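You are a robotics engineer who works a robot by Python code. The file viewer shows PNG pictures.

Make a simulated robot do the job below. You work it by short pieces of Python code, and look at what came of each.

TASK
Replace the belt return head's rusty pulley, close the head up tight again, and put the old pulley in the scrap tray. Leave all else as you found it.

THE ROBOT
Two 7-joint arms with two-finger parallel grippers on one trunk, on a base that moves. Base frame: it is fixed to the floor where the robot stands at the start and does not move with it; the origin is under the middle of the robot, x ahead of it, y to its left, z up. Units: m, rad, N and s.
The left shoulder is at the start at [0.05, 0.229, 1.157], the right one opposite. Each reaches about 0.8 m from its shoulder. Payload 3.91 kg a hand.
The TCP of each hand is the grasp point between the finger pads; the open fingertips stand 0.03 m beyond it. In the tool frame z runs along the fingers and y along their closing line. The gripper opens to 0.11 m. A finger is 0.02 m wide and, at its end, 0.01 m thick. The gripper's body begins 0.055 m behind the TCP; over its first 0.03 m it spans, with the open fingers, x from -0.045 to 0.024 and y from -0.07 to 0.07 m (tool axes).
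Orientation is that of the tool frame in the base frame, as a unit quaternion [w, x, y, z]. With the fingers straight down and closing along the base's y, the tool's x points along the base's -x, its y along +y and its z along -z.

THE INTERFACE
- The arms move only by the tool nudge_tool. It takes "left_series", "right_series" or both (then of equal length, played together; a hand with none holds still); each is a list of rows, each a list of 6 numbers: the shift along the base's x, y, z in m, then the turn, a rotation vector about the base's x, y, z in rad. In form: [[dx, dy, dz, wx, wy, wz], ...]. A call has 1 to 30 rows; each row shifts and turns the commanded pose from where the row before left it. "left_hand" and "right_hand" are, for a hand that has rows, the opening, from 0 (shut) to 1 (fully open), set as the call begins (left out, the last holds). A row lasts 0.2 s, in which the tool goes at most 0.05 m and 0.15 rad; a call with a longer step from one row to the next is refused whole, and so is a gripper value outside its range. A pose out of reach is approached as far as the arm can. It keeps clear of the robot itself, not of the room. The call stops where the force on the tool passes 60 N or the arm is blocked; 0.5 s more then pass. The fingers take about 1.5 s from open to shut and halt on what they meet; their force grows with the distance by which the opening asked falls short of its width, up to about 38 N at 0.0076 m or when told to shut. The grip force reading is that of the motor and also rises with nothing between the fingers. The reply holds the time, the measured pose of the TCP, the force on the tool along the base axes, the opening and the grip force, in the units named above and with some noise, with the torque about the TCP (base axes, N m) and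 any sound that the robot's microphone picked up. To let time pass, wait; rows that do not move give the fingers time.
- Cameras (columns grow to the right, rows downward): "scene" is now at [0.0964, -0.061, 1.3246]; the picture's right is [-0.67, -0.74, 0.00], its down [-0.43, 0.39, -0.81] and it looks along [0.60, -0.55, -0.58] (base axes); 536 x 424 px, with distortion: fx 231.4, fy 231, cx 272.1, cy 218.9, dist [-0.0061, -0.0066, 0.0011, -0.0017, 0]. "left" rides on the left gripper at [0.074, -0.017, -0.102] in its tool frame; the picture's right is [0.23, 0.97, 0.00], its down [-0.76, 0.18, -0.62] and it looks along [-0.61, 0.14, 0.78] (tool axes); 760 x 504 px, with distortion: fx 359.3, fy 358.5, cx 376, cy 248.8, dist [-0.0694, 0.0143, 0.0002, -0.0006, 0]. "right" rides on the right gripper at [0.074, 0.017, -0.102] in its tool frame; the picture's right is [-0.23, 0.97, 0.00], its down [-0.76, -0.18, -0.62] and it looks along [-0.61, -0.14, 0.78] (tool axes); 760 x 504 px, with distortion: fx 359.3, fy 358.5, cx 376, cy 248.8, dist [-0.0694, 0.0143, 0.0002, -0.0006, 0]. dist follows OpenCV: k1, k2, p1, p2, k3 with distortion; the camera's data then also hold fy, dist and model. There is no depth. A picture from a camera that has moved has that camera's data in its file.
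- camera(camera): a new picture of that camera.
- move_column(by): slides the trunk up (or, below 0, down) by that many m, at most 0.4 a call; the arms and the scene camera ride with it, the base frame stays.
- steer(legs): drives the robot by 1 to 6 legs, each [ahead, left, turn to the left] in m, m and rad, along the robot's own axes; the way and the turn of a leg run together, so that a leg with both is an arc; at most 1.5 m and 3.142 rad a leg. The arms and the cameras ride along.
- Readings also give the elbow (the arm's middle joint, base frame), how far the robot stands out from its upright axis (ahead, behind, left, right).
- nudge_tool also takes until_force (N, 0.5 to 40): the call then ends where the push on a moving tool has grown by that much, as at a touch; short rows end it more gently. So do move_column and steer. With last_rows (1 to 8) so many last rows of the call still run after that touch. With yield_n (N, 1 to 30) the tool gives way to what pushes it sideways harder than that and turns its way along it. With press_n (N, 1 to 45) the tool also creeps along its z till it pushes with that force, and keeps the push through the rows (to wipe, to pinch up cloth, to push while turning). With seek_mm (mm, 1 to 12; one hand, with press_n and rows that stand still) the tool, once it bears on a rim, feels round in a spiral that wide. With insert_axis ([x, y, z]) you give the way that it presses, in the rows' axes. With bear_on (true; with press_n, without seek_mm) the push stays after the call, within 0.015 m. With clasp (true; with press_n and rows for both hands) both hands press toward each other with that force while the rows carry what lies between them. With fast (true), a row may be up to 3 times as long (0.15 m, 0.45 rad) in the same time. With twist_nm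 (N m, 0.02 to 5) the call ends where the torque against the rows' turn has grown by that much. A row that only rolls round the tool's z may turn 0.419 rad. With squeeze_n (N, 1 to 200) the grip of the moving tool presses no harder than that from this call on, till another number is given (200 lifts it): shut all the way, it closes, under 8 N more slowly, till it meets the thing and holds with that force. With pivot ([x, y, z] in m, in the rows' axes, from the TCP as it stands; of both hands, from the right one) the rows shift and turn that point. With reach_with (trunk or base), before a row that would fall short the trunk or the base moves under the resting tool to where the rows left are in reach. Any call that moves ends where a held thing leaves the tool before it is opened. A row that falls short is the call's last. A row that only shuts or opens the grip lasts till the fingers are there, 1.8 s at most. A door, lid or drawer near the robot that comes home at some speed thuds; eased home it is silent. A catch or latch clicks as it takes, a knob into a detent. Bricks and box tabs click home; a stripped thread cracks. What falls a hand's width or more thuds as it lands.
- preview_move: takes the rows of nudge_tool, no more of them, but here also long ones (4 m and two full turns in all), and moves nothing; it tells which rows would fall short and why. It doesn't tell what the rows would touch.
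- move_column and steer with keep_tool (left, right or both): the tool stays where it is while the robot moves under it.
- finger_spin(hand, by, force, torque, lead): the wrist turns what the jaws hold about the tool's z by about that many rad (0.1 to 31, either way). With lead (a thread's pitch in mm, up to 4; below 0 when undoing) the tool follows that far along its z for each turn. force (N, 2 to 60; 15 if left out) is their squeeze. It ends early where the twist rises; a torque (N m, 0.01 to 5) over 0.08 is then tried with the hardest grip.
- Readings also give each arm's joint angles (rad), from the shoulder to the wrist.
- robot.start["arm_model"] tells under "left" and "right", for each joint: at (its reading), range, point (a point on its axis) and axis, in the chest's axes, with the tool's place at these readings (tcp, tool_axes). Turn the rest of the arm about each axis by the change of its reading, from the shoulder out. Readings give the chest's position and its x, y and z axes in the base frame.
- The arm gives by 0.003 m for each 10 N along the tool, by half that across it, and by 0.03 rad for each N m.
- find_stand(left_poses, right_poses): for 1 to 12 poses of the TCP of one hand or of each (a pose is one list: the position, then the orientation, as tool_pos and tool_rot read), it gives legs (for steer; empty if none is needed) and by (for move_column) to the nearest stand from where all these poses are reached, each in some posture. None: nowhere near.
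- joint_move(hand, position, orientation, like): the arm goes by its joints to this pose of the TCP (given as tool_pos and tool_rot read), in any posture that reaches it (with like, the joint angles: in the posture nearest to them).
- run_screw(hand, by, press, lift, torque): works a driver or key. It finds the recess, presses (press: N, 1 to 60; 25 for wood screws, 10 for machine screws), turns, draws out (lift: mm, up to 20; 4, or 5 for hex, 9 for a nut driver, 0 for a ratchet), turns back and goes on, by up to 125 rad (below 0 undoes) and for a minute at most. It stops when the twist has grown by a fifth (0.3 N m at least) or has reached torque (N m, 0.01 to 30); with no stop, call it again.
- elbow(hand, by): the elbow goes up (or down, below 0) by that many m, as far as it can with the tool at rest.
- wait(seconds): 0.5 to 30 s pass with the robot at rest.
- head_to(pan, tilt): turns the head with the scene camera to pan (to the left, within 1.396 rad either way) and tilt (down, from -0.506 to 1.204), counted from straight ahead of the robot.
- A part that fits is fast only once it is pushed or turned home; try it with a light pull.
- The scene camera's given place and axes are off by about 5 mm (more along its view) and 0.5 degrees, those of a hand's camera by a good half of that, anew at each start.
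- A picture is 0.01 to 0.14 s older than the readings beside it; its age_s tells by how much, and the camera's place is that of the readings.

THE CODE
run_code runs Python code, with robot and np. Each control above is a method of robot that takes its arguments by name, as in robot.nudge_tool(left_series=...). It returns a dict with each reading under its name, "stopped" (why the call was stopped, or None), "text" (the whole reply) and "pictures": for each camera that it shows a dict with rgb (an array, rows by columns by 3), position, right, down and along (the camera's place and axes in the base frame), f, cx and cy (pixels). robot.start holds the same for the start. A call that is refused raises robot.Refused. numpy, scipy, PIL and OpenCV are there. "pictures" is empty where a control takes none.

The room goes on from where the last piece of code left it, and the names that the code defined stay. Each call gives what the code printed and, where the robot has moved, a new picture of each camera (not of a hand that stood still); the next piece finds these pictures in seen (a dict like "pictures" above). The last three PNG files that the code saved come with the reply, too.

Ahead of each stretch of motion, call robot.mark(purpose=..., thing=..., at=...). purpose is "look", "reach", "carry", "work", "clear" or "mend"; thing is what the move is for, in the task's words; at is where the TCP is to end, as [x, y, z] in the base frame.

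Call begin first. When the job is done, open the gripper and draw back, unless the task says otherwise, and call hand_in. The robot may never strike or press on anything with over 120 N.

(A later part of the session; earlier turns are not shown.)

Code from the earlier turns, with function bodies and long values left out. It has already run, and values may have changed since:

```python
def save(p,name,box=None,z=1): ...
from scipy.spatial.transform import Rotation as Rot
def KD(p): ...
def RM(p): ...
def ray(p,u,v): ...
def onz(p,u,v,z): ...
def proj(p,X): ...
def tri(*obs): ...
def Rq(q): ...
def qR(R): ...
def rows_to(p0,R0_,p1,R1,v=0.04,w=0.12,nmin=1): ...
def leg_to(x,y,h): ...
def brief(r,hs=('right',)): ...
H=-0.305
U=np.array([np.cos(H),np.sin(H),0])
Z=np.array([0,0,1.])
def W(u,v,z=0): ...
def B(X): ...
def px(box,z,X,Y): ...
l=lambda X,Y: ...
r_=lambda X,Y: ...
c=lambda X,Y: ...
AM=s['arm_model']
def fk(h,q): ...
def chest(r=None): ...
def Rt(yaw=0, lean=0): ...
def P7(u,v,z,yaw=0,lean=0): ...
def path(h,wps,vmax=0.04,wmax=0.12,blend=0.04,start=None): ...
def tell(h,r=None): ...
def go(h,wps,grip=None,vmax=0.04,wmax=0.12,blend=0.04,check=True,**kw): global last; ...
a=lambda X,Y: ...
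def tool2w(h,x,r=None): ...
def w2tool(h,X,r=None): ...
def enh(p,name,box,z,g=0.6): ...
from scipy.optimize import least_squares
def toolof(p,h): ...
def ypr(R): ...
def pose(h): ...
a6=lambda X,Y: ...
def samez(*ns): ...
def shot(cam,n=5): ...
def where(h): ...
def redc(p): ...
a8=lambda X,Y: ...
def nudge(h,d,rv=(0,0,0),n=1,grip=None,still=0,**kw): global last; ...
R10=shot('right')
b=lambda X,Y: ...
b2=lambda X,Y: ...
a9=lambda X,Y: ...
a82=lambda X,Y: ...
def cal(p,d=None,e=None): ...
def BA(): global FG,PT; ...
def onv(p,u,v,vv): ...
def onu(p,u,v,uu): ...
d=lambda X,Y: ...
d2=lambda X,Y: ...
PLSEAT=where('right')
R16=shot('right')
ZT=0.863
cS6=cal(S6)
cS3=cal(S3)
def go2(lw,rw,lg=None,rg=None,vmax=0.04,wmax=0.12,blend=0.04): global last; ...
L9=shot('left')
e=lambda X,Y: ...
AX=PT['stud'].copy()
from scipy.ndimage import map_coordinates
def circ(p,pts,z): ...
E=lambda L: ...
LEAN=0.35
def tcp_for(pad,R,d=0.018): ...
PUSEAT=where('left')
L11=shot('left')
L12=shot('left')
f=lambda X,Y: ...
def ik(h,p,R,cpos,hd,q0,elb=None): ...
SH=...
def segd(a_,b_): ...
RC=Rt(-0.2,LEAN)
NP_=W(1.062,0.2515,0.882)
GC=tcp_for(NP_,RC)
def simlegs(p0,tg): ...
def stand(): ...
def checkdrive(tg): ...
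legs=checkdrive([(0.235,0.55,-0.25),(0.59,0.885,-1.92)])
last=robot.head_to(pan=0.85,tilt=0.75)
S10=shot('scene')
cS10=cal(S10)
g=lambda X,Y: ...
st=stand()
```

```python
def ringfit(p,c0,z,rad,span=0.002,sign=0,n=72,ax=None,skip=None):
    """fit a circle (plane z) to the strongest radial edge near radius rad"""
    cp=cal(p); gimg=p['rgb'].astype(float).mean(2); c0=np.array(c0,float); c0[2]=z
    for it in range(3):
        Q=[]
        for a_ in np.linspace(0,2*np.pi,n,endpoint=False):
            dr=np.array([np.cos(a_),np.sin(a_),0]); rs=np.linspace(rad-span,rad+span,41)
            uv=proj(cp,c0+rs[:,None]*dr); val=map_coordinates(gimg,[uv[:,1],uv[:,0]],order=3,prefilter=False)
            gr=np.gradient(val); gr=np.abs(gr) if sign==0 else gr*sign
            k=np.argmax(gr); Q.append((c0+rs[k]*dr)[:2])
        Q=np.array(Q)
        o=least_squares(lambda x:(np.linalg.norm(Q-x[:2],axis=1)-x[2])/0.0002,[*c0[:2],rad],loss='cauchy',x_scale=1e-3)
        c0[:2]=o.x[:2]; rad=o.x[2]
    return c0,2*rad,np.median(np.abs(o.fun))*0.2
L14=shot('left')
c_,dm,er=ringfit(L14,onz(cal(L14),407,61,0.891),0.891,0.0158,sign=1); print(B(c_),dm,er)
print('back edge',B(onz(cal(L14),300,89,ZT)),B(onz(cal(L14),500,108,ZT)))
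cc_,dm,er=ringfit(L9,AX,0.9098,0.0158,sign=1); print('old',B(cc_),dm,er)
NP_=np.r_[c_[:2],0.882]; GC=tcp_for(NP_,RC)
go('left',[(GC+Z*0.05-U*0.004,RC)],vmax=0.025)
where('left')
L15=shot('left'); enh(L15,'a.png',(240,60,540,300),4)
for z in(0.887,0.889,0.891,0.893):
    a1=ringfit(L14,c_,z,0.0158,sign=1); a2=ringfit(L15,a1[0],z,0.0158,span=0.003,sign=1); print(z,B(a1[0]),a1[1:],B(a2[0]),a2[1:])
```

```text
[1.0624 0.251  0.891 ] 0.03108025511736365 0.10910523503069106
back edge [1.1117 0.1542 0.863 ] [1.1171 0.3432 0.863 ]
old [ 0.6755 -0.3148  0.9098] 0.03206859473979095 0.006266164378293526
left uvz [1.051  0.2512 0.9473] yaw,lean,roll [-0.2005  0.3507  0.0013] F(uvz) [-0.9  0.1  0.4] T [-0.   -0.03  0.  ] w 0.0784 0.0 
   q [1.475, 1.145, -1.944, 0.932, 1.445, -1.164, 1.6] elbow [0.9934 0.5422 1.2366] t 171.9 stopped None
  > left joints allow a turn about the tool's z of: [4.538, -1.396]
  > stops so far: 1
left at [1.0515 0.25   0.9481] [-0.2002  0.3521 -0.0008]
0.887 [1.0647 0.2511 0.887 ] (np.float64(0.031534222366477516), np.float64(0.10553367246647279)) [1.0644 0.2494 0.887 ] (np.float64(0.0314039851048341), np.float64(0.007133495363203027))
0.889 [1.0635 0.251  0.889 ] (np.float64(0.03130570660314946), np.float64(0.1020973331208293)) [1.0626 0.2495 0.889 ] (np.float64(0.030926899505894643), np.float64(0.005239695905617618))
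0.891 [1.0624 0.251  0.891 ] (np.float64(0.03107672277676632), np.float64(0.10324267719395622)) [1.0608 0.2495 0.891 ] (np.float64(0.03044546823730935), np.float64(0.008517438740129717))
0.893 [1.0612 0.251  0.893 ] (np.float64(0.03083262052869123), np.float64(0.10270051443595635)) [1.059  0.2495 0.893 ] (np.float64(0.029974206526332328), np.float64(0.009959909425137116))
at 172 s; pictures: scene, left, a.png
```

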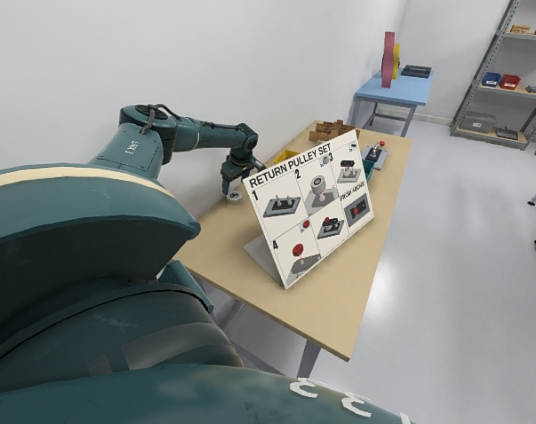

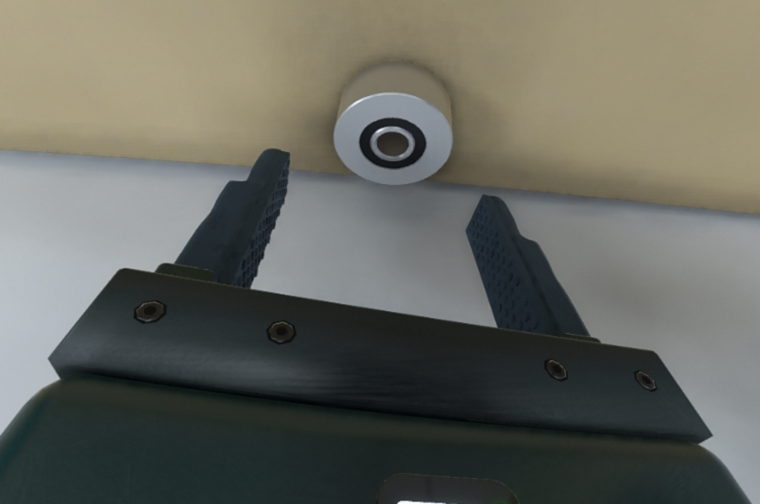

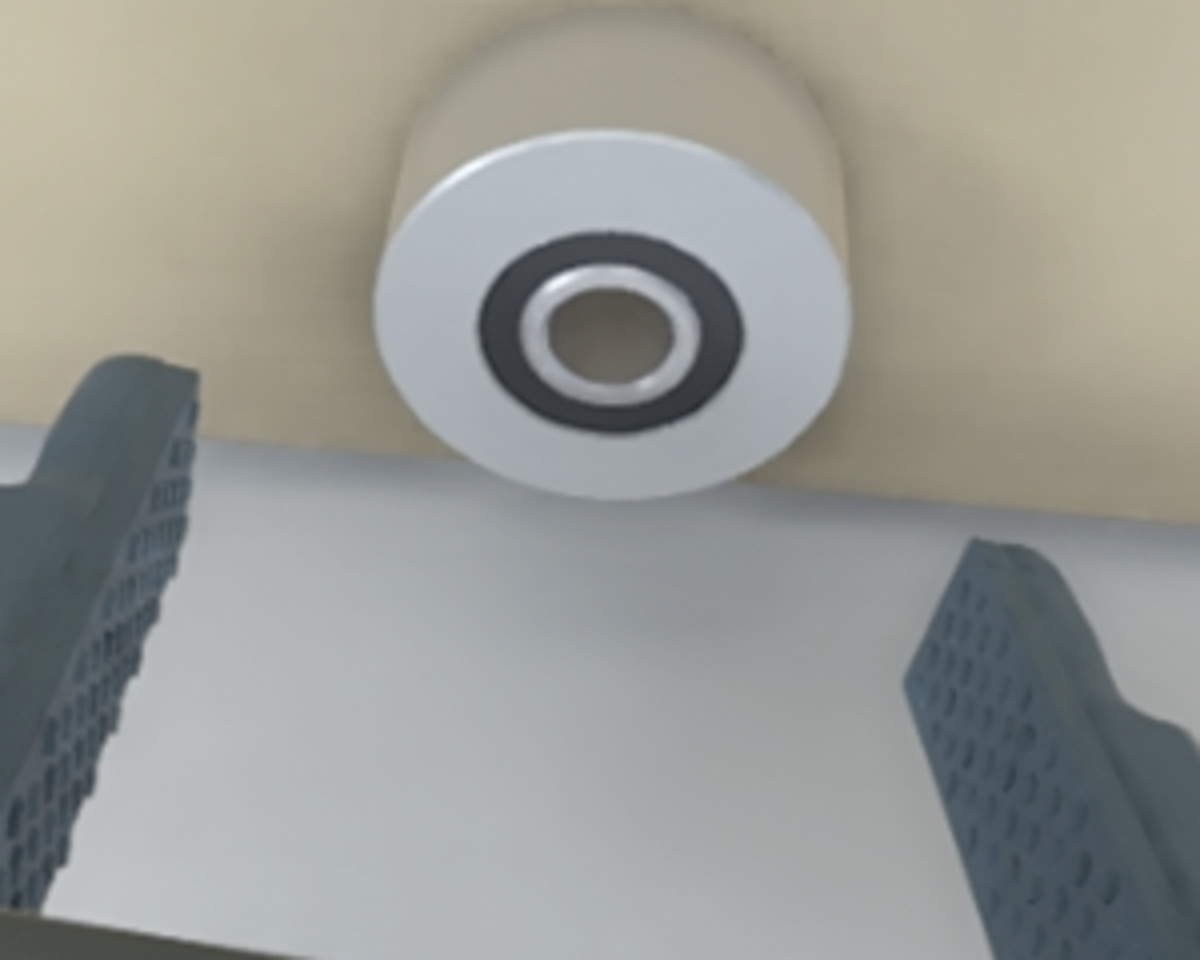

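```python
print(ringfit(L15,W(1.0644,0.2494),0.887,0.028)[1:],ringfit(L15,W(1.0644,0.2494),0.887,0.0078,span=0.001,sign=1)[1:])
GC=tcp_for(W(1.0646,0.2498,0.878),RC)
go('left',[(GC+Z*0.025,RC),(GC,RC)],grip=0.074,vmax=0.018,blend=0.01)
where('left')
L16=shot('left'); enh(L16,'a.png',(240,60,540,300),4)
def intool(p,X):
    q=dict(p); t,R=toolof(p,p['cam']); return R.inv().apply(X-t)
for z in(0.886,0.888):
    a2=ringfit(L16,W(1.0644,0.2494),z,0.0158,span=0.003,sign=1); print(B(a2[0]),a2[1:],intool(L16,a2[0]))
a2=ringfit(L12,AX,0.9098+0.0623,0.0158,span=0.003,sign=1); print('old',B(a2[0]),a2[1:],intool(L12,a2[0]))
```

```text
(np.float64(0.05598221264683472), np.float64(0.0068485578410566045)) (np.float64(0.015168873697678626), np.float64(0.050056216363444664))
left uvz [1.0583 0.2515 0.8954] yaw,lean,roll [-0.2006  0.3526  0.0018] F(uvz) [-0.1  0.4 -0.2] T [ 0.01  0.   -0.02] w 0.0742 0.1 
   q [1.337, 1.059, -1.972, 0.782, 1.543, -1.031, 1.56] elbow [0.9706 0.5328 1.2088] t 173.4 stopped None
  > left joints allow a turn about the tool's z of: [4.538, -1.396]
  > stops so far: 1
left at [1.0592 0.2516 0.8961] [-0.2027  0.3526  0.0003]
[1.067  0.2504 0.886 ] (np.float64(0.031601058933508744), np.float64(0.14431873713315752)) [-0.0039  0.0004  0.0122]
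[1.0642 0.2504 0.888 ] (np.float64(0.030815203292862817), np.float64(0.1425688899168529)) [-0.002  -0.0001  0.0094]
old [ 0.6742 -0.315   0.9721] (np.float64(0.03180192062039765), np.float64(0.13075890612878652)) [-0.0036 -0.0002  0.0094]
at 173 s; pictures: scene, left, a.png
```

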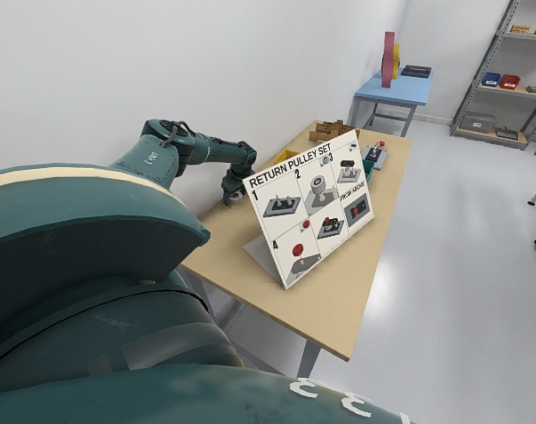

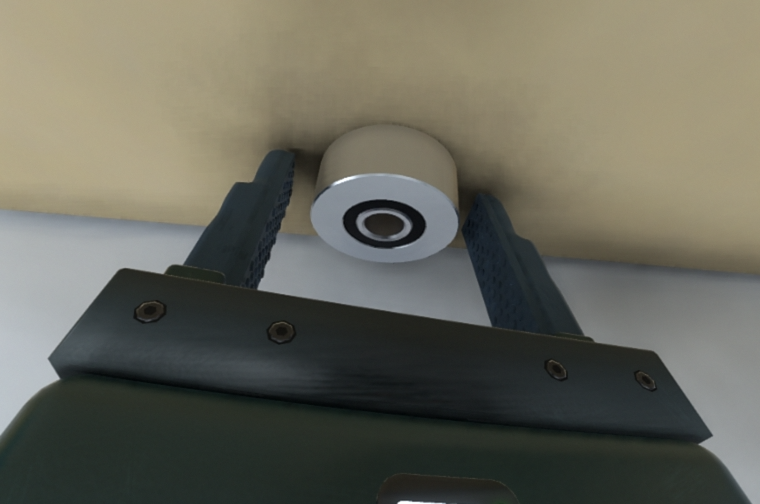

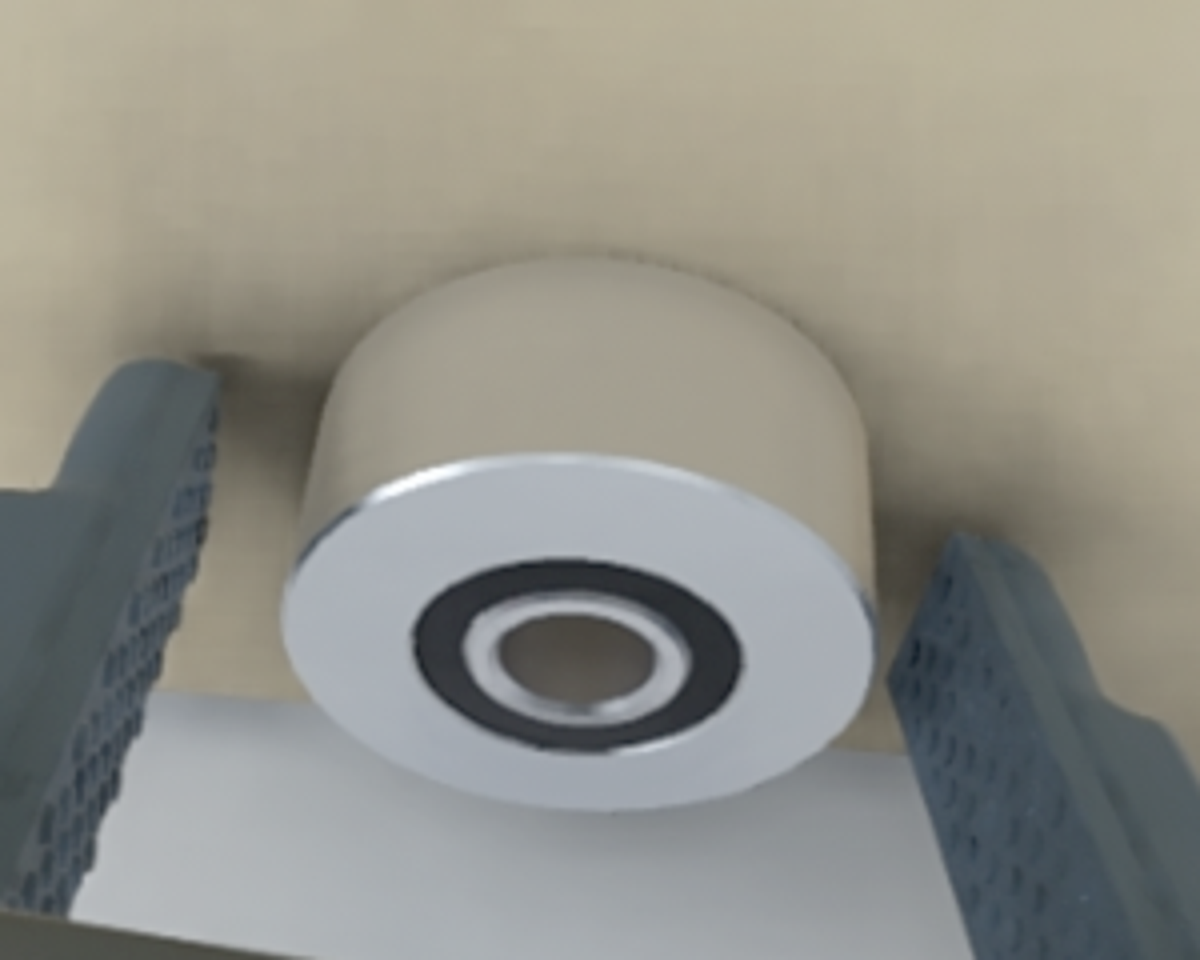

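```python
nudge('left',(0,0,0),n=1,grip=0.0,squeeze_n=30)
NPG=where('left'); L17=shot('left')
robot.mark(purpose="carry",thing="new pulley",at=list(PUSEAT[0]))
go('left',[(W(1.05,0.251,0.96),RC),(W(1.01,0.245,1.09),RC),(W(0.97,0.25,1.245),RC),(W(0.60,0.41,1.245),Rt(-1.8,LEAN))],vmax=0.036,wmax=0.135,blend=0.05)
L18=shot('left'); enh(L17,'a.png',(240,60,540,300),3); enh(L18,'b.png',(240,60,540,300),3)
legs=checkdrive([(0.225,0.55,-0.25),(0.2,-0.33,0.0)])
```

```text
left uvz [1.0585 0.2517 0.8954] yaw,lean,roll [-0.2006  0.3526  0.0018] F(uvz) [ 0.5 -0.2 -0.2] T [-0.03  0.01  0.03] w 0.0563 30.1 
   q [1.337, 1.059, -1.972, 0.782, 1.543, -1.031, 1.56] elbow [0.9706 0.5328 1.2088] t 174.4 stopped None
  > left joints allow a turn about the tool's z of: [4.538, -1.396]
  > stops so far: 1
left at [1.0593 0.2518 0.8962] [-0.2026  0.3529  0.0006]
left uvz [0.5994 0.4101 1.2435] yaw,lean,roll [-1.7981  0.3468  0.0032] F(uvz) [-0.1  0.5 -1.3] T [ 0.   -0.04 -0.02] w 0.0563 30.2 
   q [2.086, 0.792, -1.637, 1.934, 1.684, -1.616, 1.243] elbow [0.9041 0.5112 1.3687] t 179.6 stopped None
  > left joints allow a turn about the tool's z of: [4.189, -1.745]
  > stops so far: 1
[[ 0.154 -0.535  1.66 ]
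 [ 0.085 -0.879  0.25 ]]
bench leg dist 0.36482346602444976 0.4920010162591129
left_tool_pos u range 0.599 0.715 vmax 0.613 sheet 0.141 end [ 0.6504 -0.1504  1.2435]
left_elbow u range 0.454 0.908 vmax 0.907 sheet 0.25 end [0.4537 0.1034 1.3687]
right_tool_pos u range 0.173 0.537 vmax 0.675 sheet 0.198 end [ 0.5371 -0.6247  1.0705]
right_elbow u range -0.081 0.344 vmax 0.933 sheet 0.485 end [ 0.3436 -0.8531  1.2212]
at 180 s; pictures: scene, left, a.png, b.png
```

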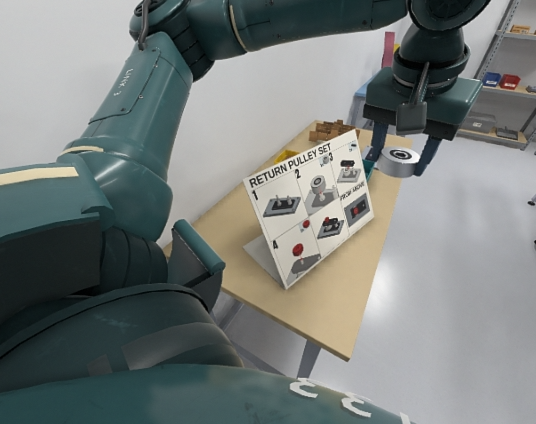

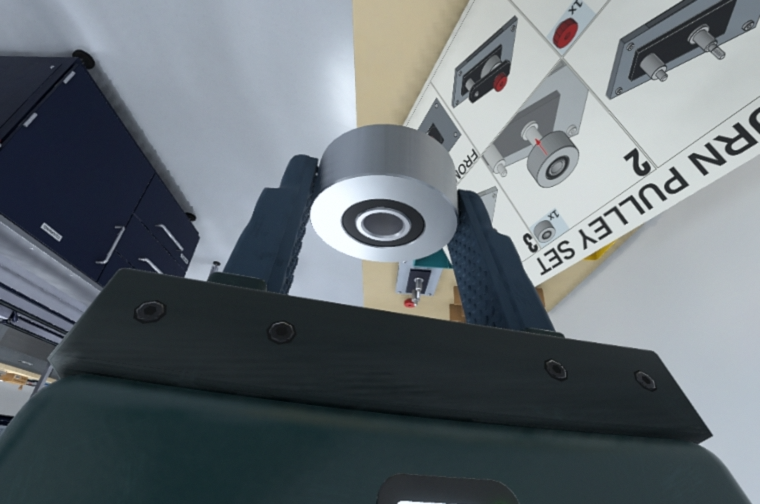

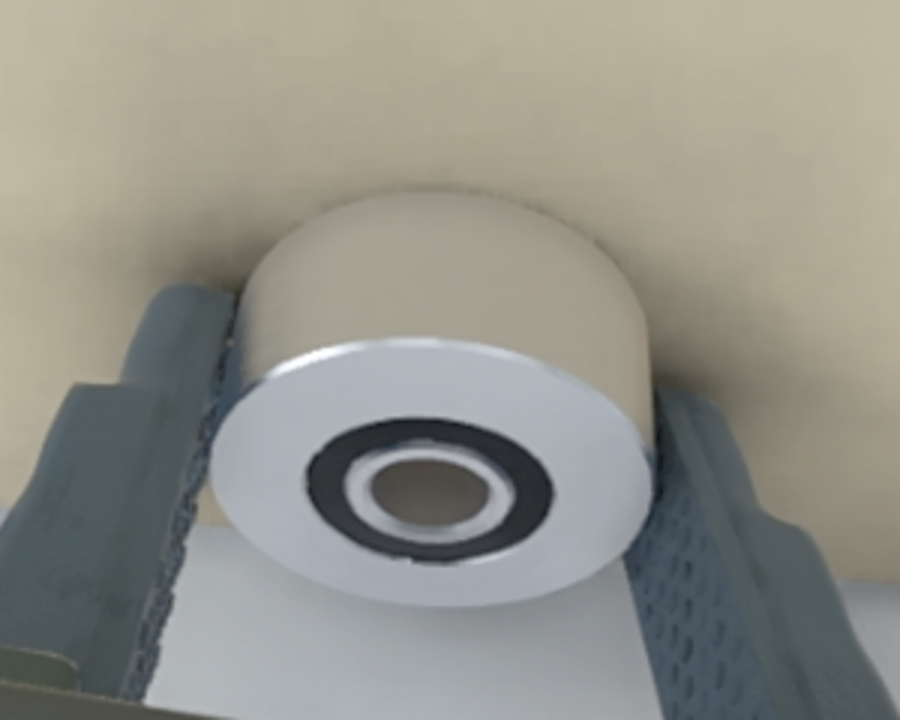

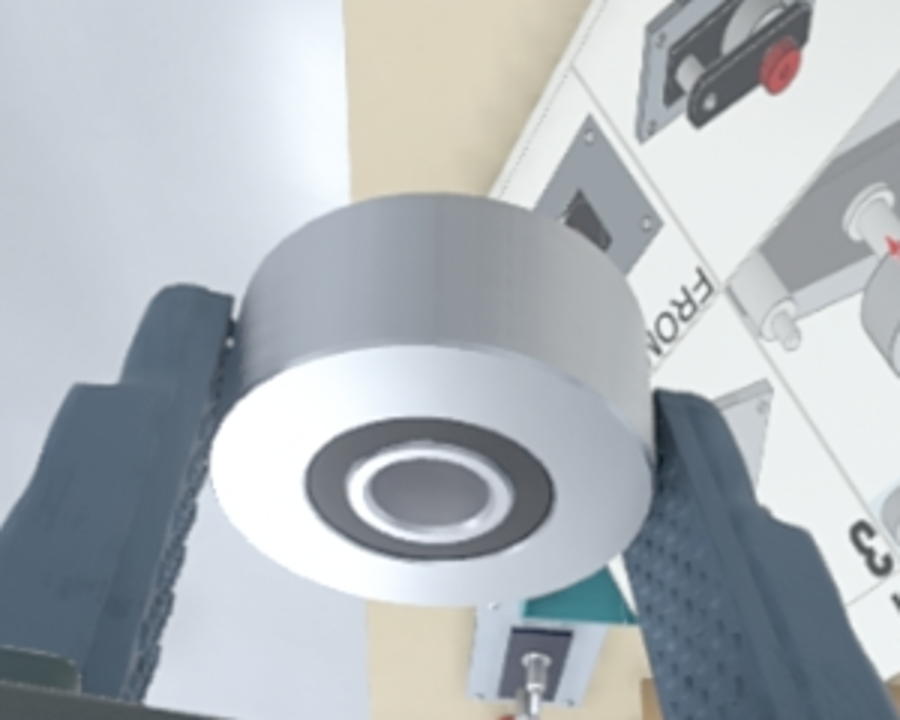

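```python
last=robot.steer(legs=legs); tell('left'); print(stand())
last=robot.head_to(pan=0.0,tilt=0.8)
if last['stopped'] is None and np.linalg.norm(stand()-[0.2,-0.33,0])<0.05:
    RA=Rt(-1.57,0.352)
    go('left',[(W(0.6757,-0.3095,1.03),RA),(W(0.6757,-0.3095,0.98),RA)],vmax=0.035,blend=0.03)
    where('left')
    L19=shot('left'); enh(L19,'a.png',(270,0,560,200),5); enh(L12,'b.png',(270,0,560,200),5)
```

```text
left uvz [ 0.6204 -0.1658  1.2436] yaw,lean,roll [0.0908 0.3475 0.003 ] F(uvz) [-0.4  0.2 -2. ] T [-0.01  0.05 -0.03] w 0.0563 29.7 
   q [2.086, 0.792, -1.639, 1.934, 1.684, -1.616, 1.243] elbow [0.4271 0.0948 1.3715] t 192.7 stopped None
  > stops so far: 1
  > cut short: leg 1
[ 0.166  -0.3355 -0.0233]
left uvz [ 0.6762 -0.3106  0.979 ] yaw,lean,roll [-1.5666  0.3525 -0.0027] F(uvz) [-0.2  1.  -2.2] T [ 0.04 -0.01  0.  ] w 0.0563 29.5 
   q [1.44, 0.438, -1.696, 1.438, 1.677, -1.079, -0.597] elbow [ 0.5113 -0.0021  1.2207] t 198.1 stopped None
  > left joints allow a turn about the tool's z of: [2.269, -3.665]
  > stops so far: 1
left at [ 0.6759 -0.3091  0.9793] [-1.5674  0.3524 -0.0024]
at 198 s; pictures: scene, right, left, a.png, b.png
```

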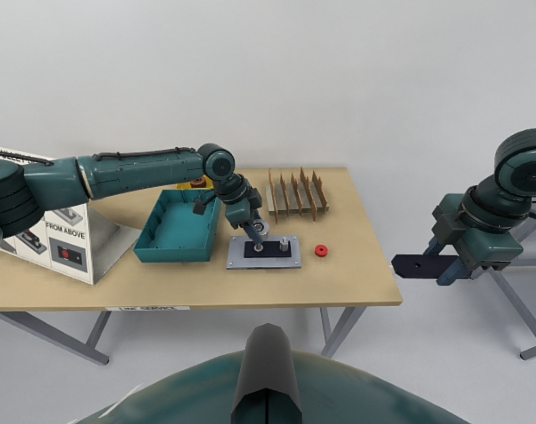

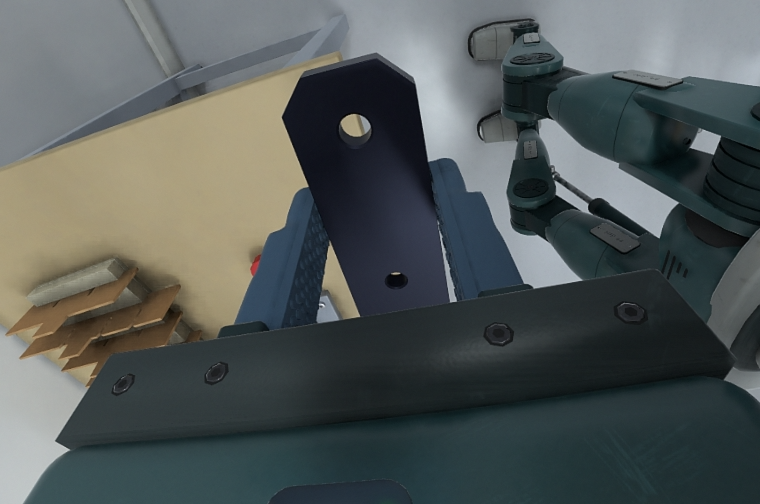

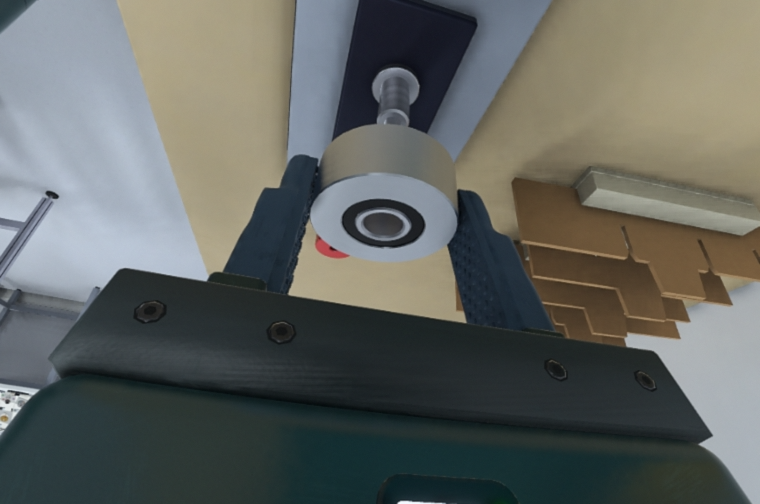

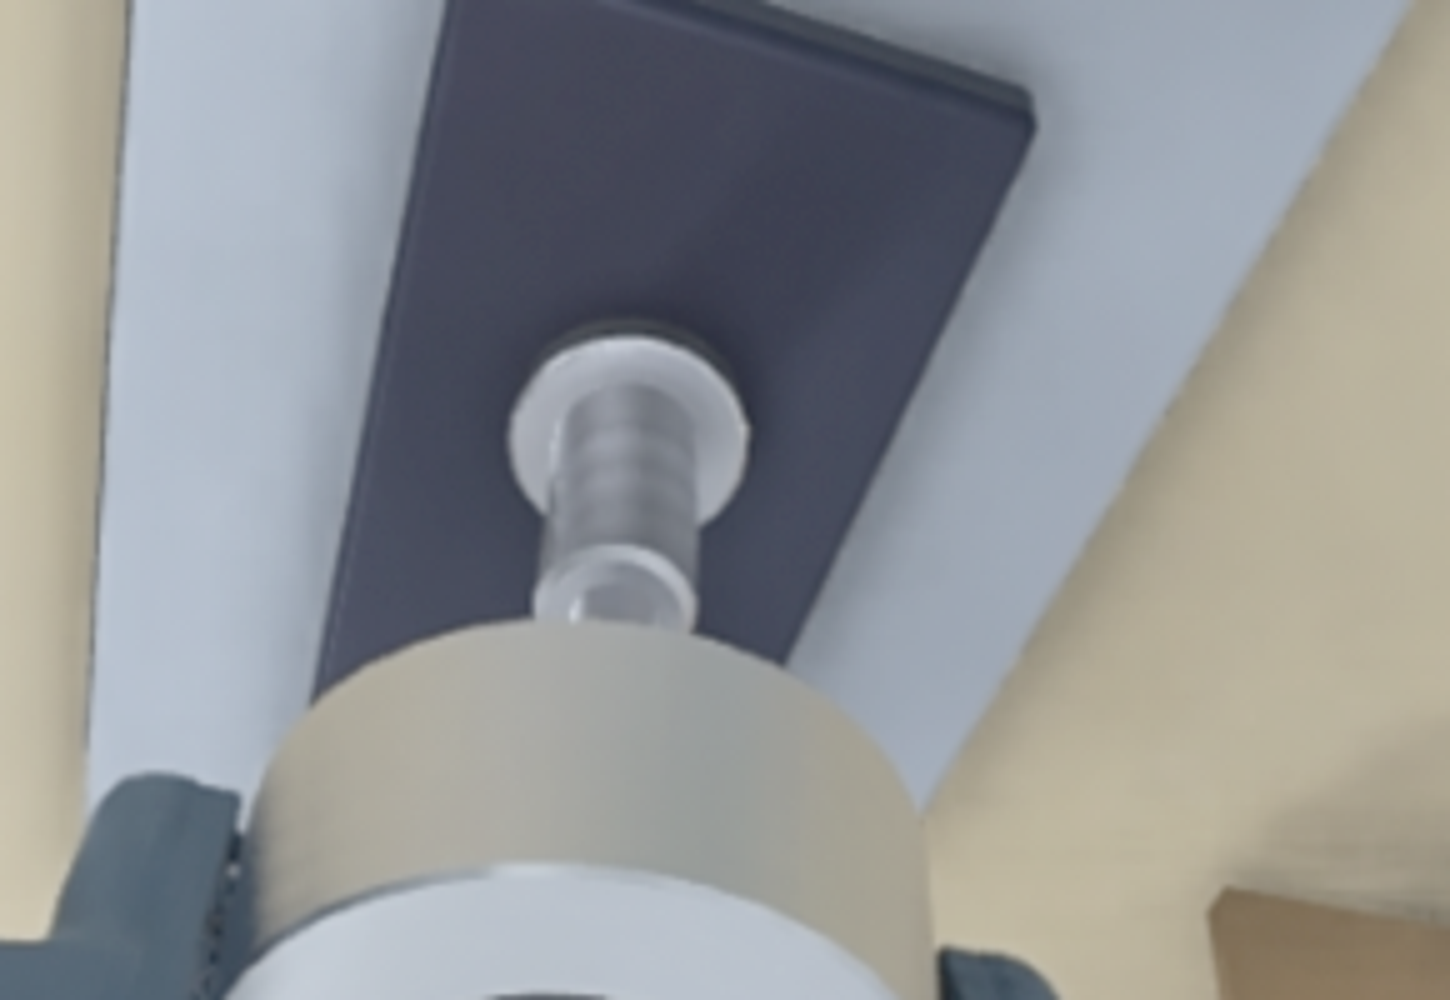

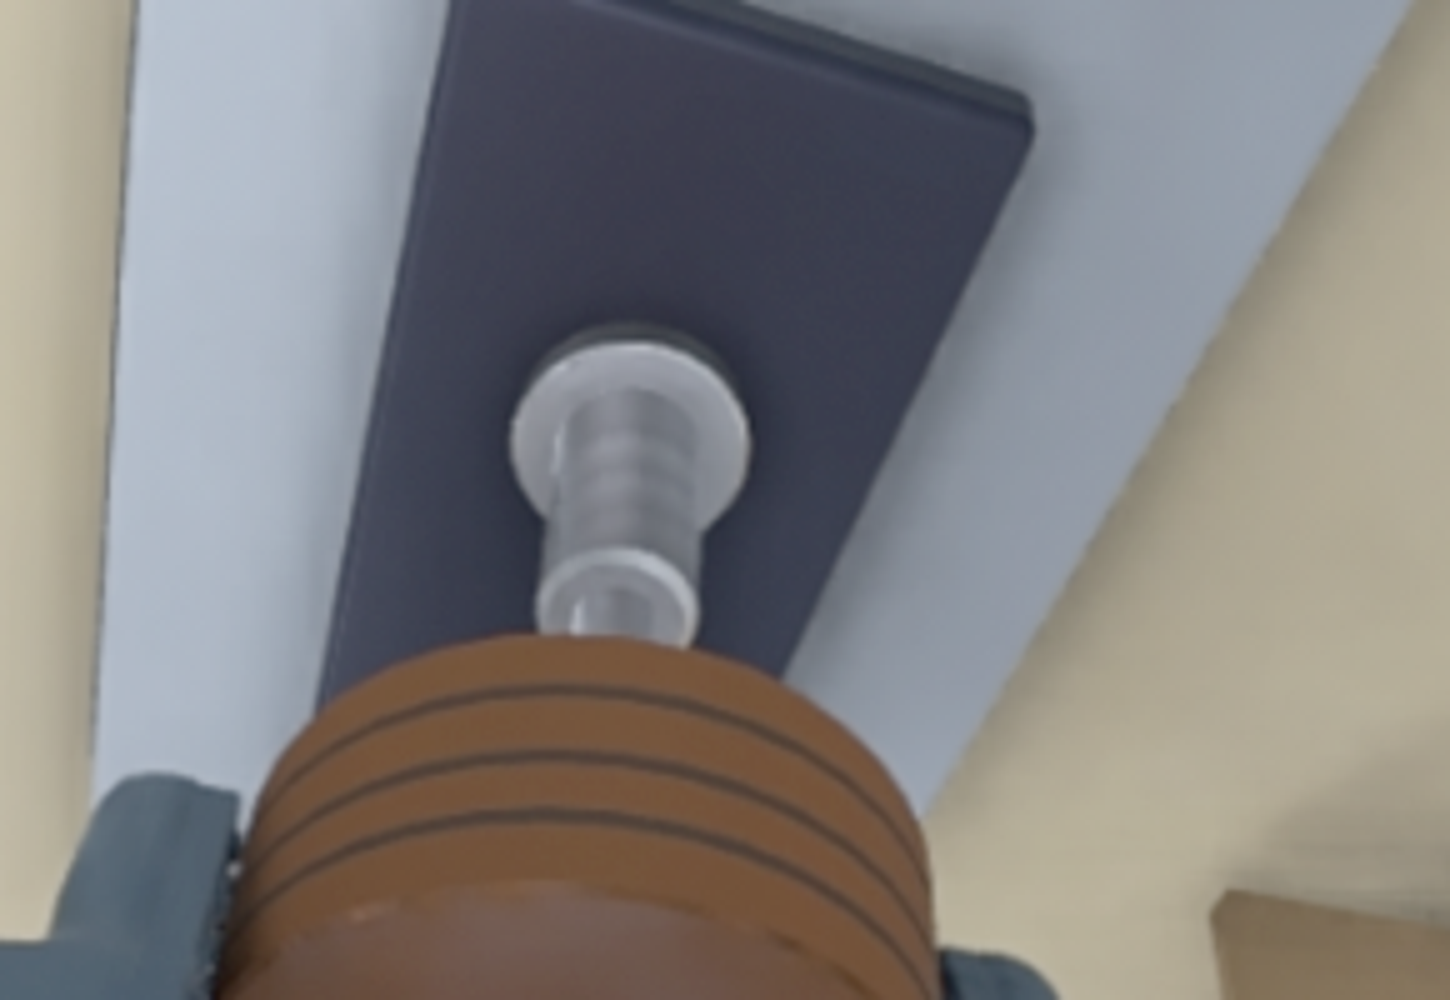

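```python
rows=[[float(x) for x in np.r_[W(0,0.0002,-0.005),0,0,0]]]*3+[[0,0,-0.005,0,0,0]]*2+[[0,0,-0.003,0,0,0]]*13
last=robot.nudge_tool(left_series=rows,until_force=9); tell('left'); where('left')
L20=shot('left'); enh(L20,'a.png',(240,60,540,300),4); enh(L11,'b.png',(240,60,540,300),4)
```

```text
left uvz [ 0.6757 -0.3086  0.9186] yaw,lean,roll [-1.5642  0.3522 -0.0002] F(uvz) [0.1 1.6 0.5] T [ 0.02 -0.07 -0.02] w 0.0563 30.3 
   q [1.326, 0.407, -1.714, 1.353, 1.618, -1.002, -0.649] elbow [ 0.5054 -0.0095  1.1828] t 202.5 stopped stopped in row 18 (left hand): the force on the tool changed by as much as was asked; the commanded pose now lies on the row's line, as far along as the tool got
  > left joints allow a turn about the tool's z of: [2.269, -3.665]
  > stops so far: 1
  > stopped in row 18 (left hand): the force on the tool changed by as much as was asked; the commanded pose now lies on the row's line, as far along as the tool got
left at [ 0.6753 -0.3087  0.9196] [-1.5657  0.3519 -0.0018]
at 202 s; pictures: scene, left, a.png, b.png
```

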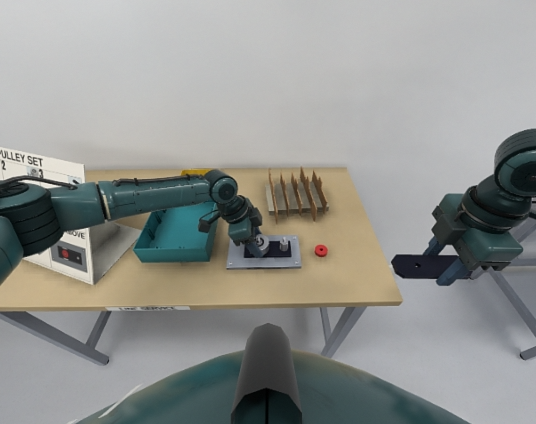

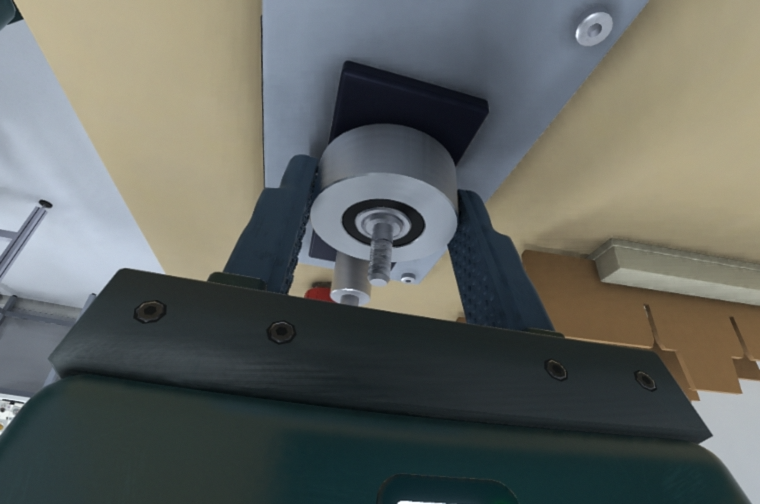

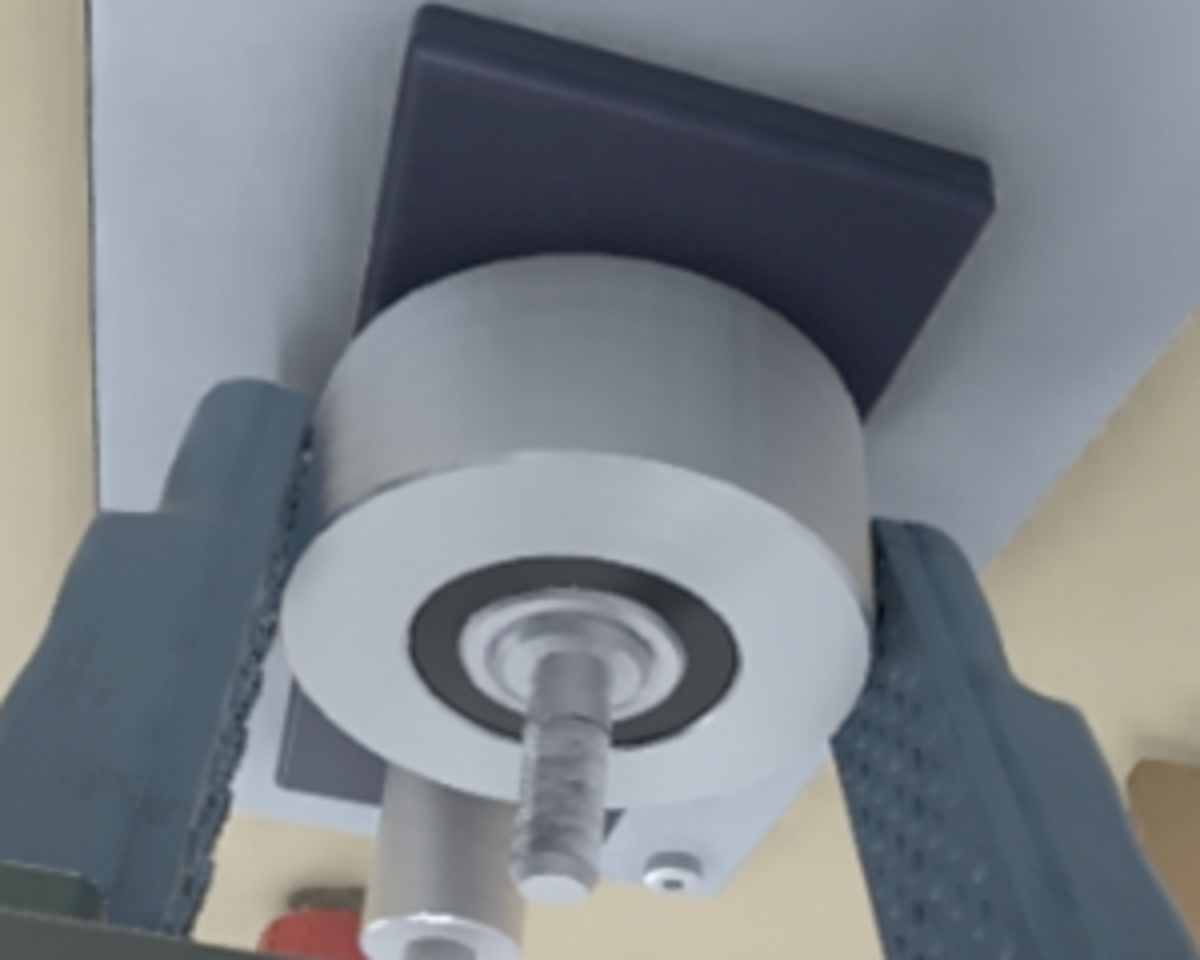

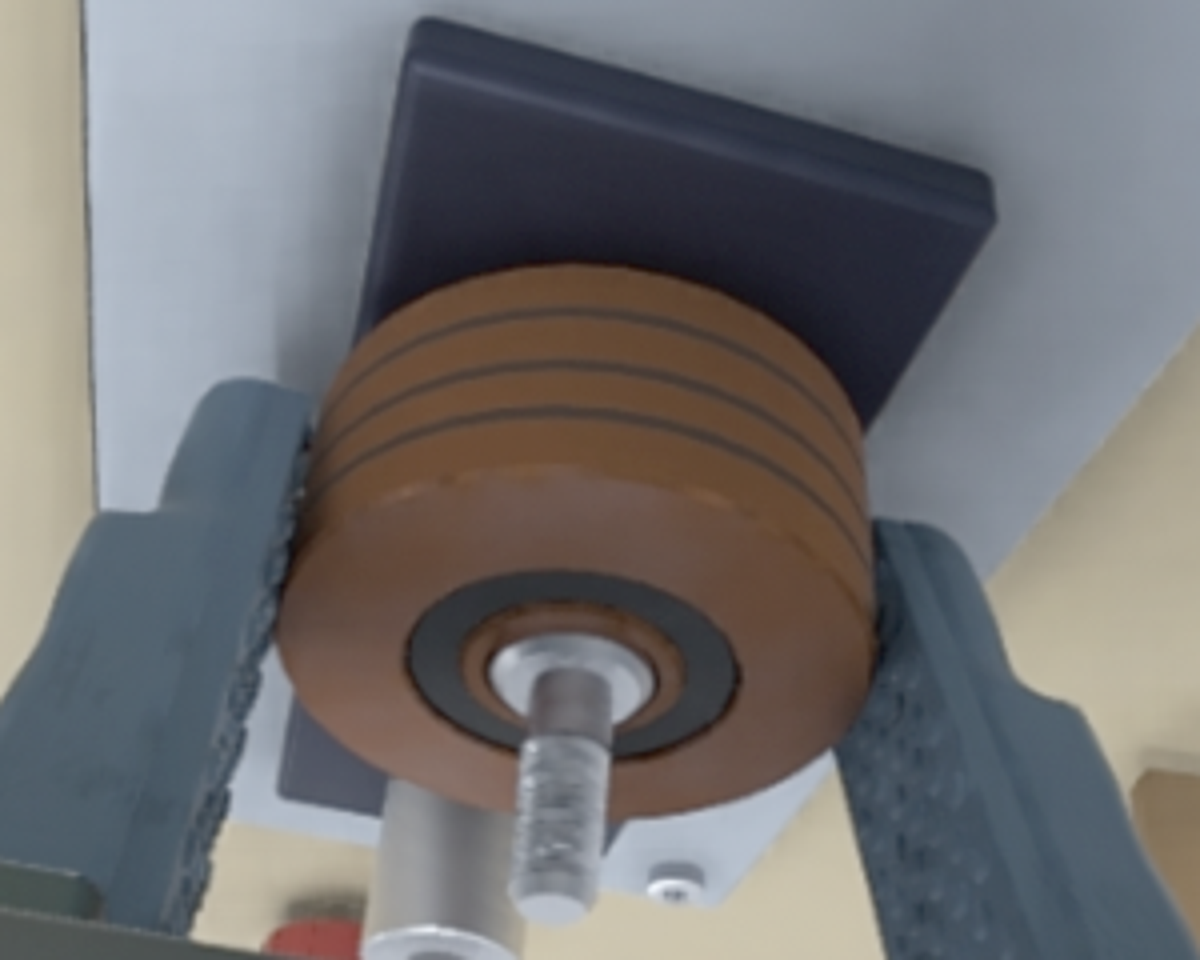

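```python
robot.mark(purpose="clear",thing="new pulley",at=list(W(0.55,-0.10,1.06)))
nudge('left',(0,0,0),n=1,grip=0.08)
go('left',[(W(0.675,-0.30,1.0),RA),(W(0.55,-0.10,1.06),Rt(-1.05,LEAN))],vmax=0.035,blend=0.03)
robot.mark(purpose="carry",thing="top plate of the belt return head",at=list(PLSEAT[0]))
RP=Rt(1.5515)
go('right',[(W(0.6743,-0.3516,1.01),RP),(W(0.6743,-0.3516,0.966),RP)],vmax=0.03,blend=0.03)
where('right')
R20=shot('right'); enh(R20,'a.png',(200,0,540,340),4)
ov=np.dstack([R16['rgb'].mean(2),R20['rgb'].mean(2),R20['rgb'].mean(2)]).astype(np.uint8); enh(ov,'b.png',(200,0,540,340),4)
```

```text
left uvz [ 0.6751 -0.3096  0.919 ] yaw,lean,roll [-1.5671  0.3521  0.0003] F(uvz) [-0.4  0.2  0. ] T [0.02 0.04 0.02] w 0.0805 0.1 
   q [1.326, 0.403, -1.712, 1.351, 1.618, -1.002, -0.648] elbow [ 0.5073 -0.0074  1.1818] t 203.1 stopped None
  > left joints allow a turn about the tool's z of: [2.269, -3.665]
  > stops so far: 1
left uvz [ 0.5496 -0.1008  1.0597] yaw,lean,roll [-1.0573  0.3488  0.0007] F(uvz) [0.  0.3 0.3] T [-0.05  0.02  0.01] w 0.0805 0.1 
   q [1.583, 1.318, -1.649, 2.232, 1.573, -1.169, -0.129] elbow [0.3233 0.1844 1.2562] t 205.7 stopped None
  > left joints allow a turn about the tool's z of: [2.793, -2.967]
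  > stops so far: 1
right uvz [ 0.6725 -0.3548  0.9665] yaw,lean,roll [ 1.5476 -0.0012 -0.0016] F(uvz) [ 0.  -0.1 -0.9] T [-0.02 -0.03 -0.01] w 0.0436 29.6 
   q [1.208, 0.154, -1.337, 1.25, 1.173, -1.616, -0.527] elbow [ 0.5001 -0.6009  1.1512] t 209.1 stopped None
  > right joints allow a turn about the tool's z of: [4.014, -2.443]
  > stops so far: 1
right at [ 0.6729 -0.3537  0.9676] [ 1.5496 -0.0024 -0.0025]
at 209 s; pictures: scene, right, left, a.png, b.png
```

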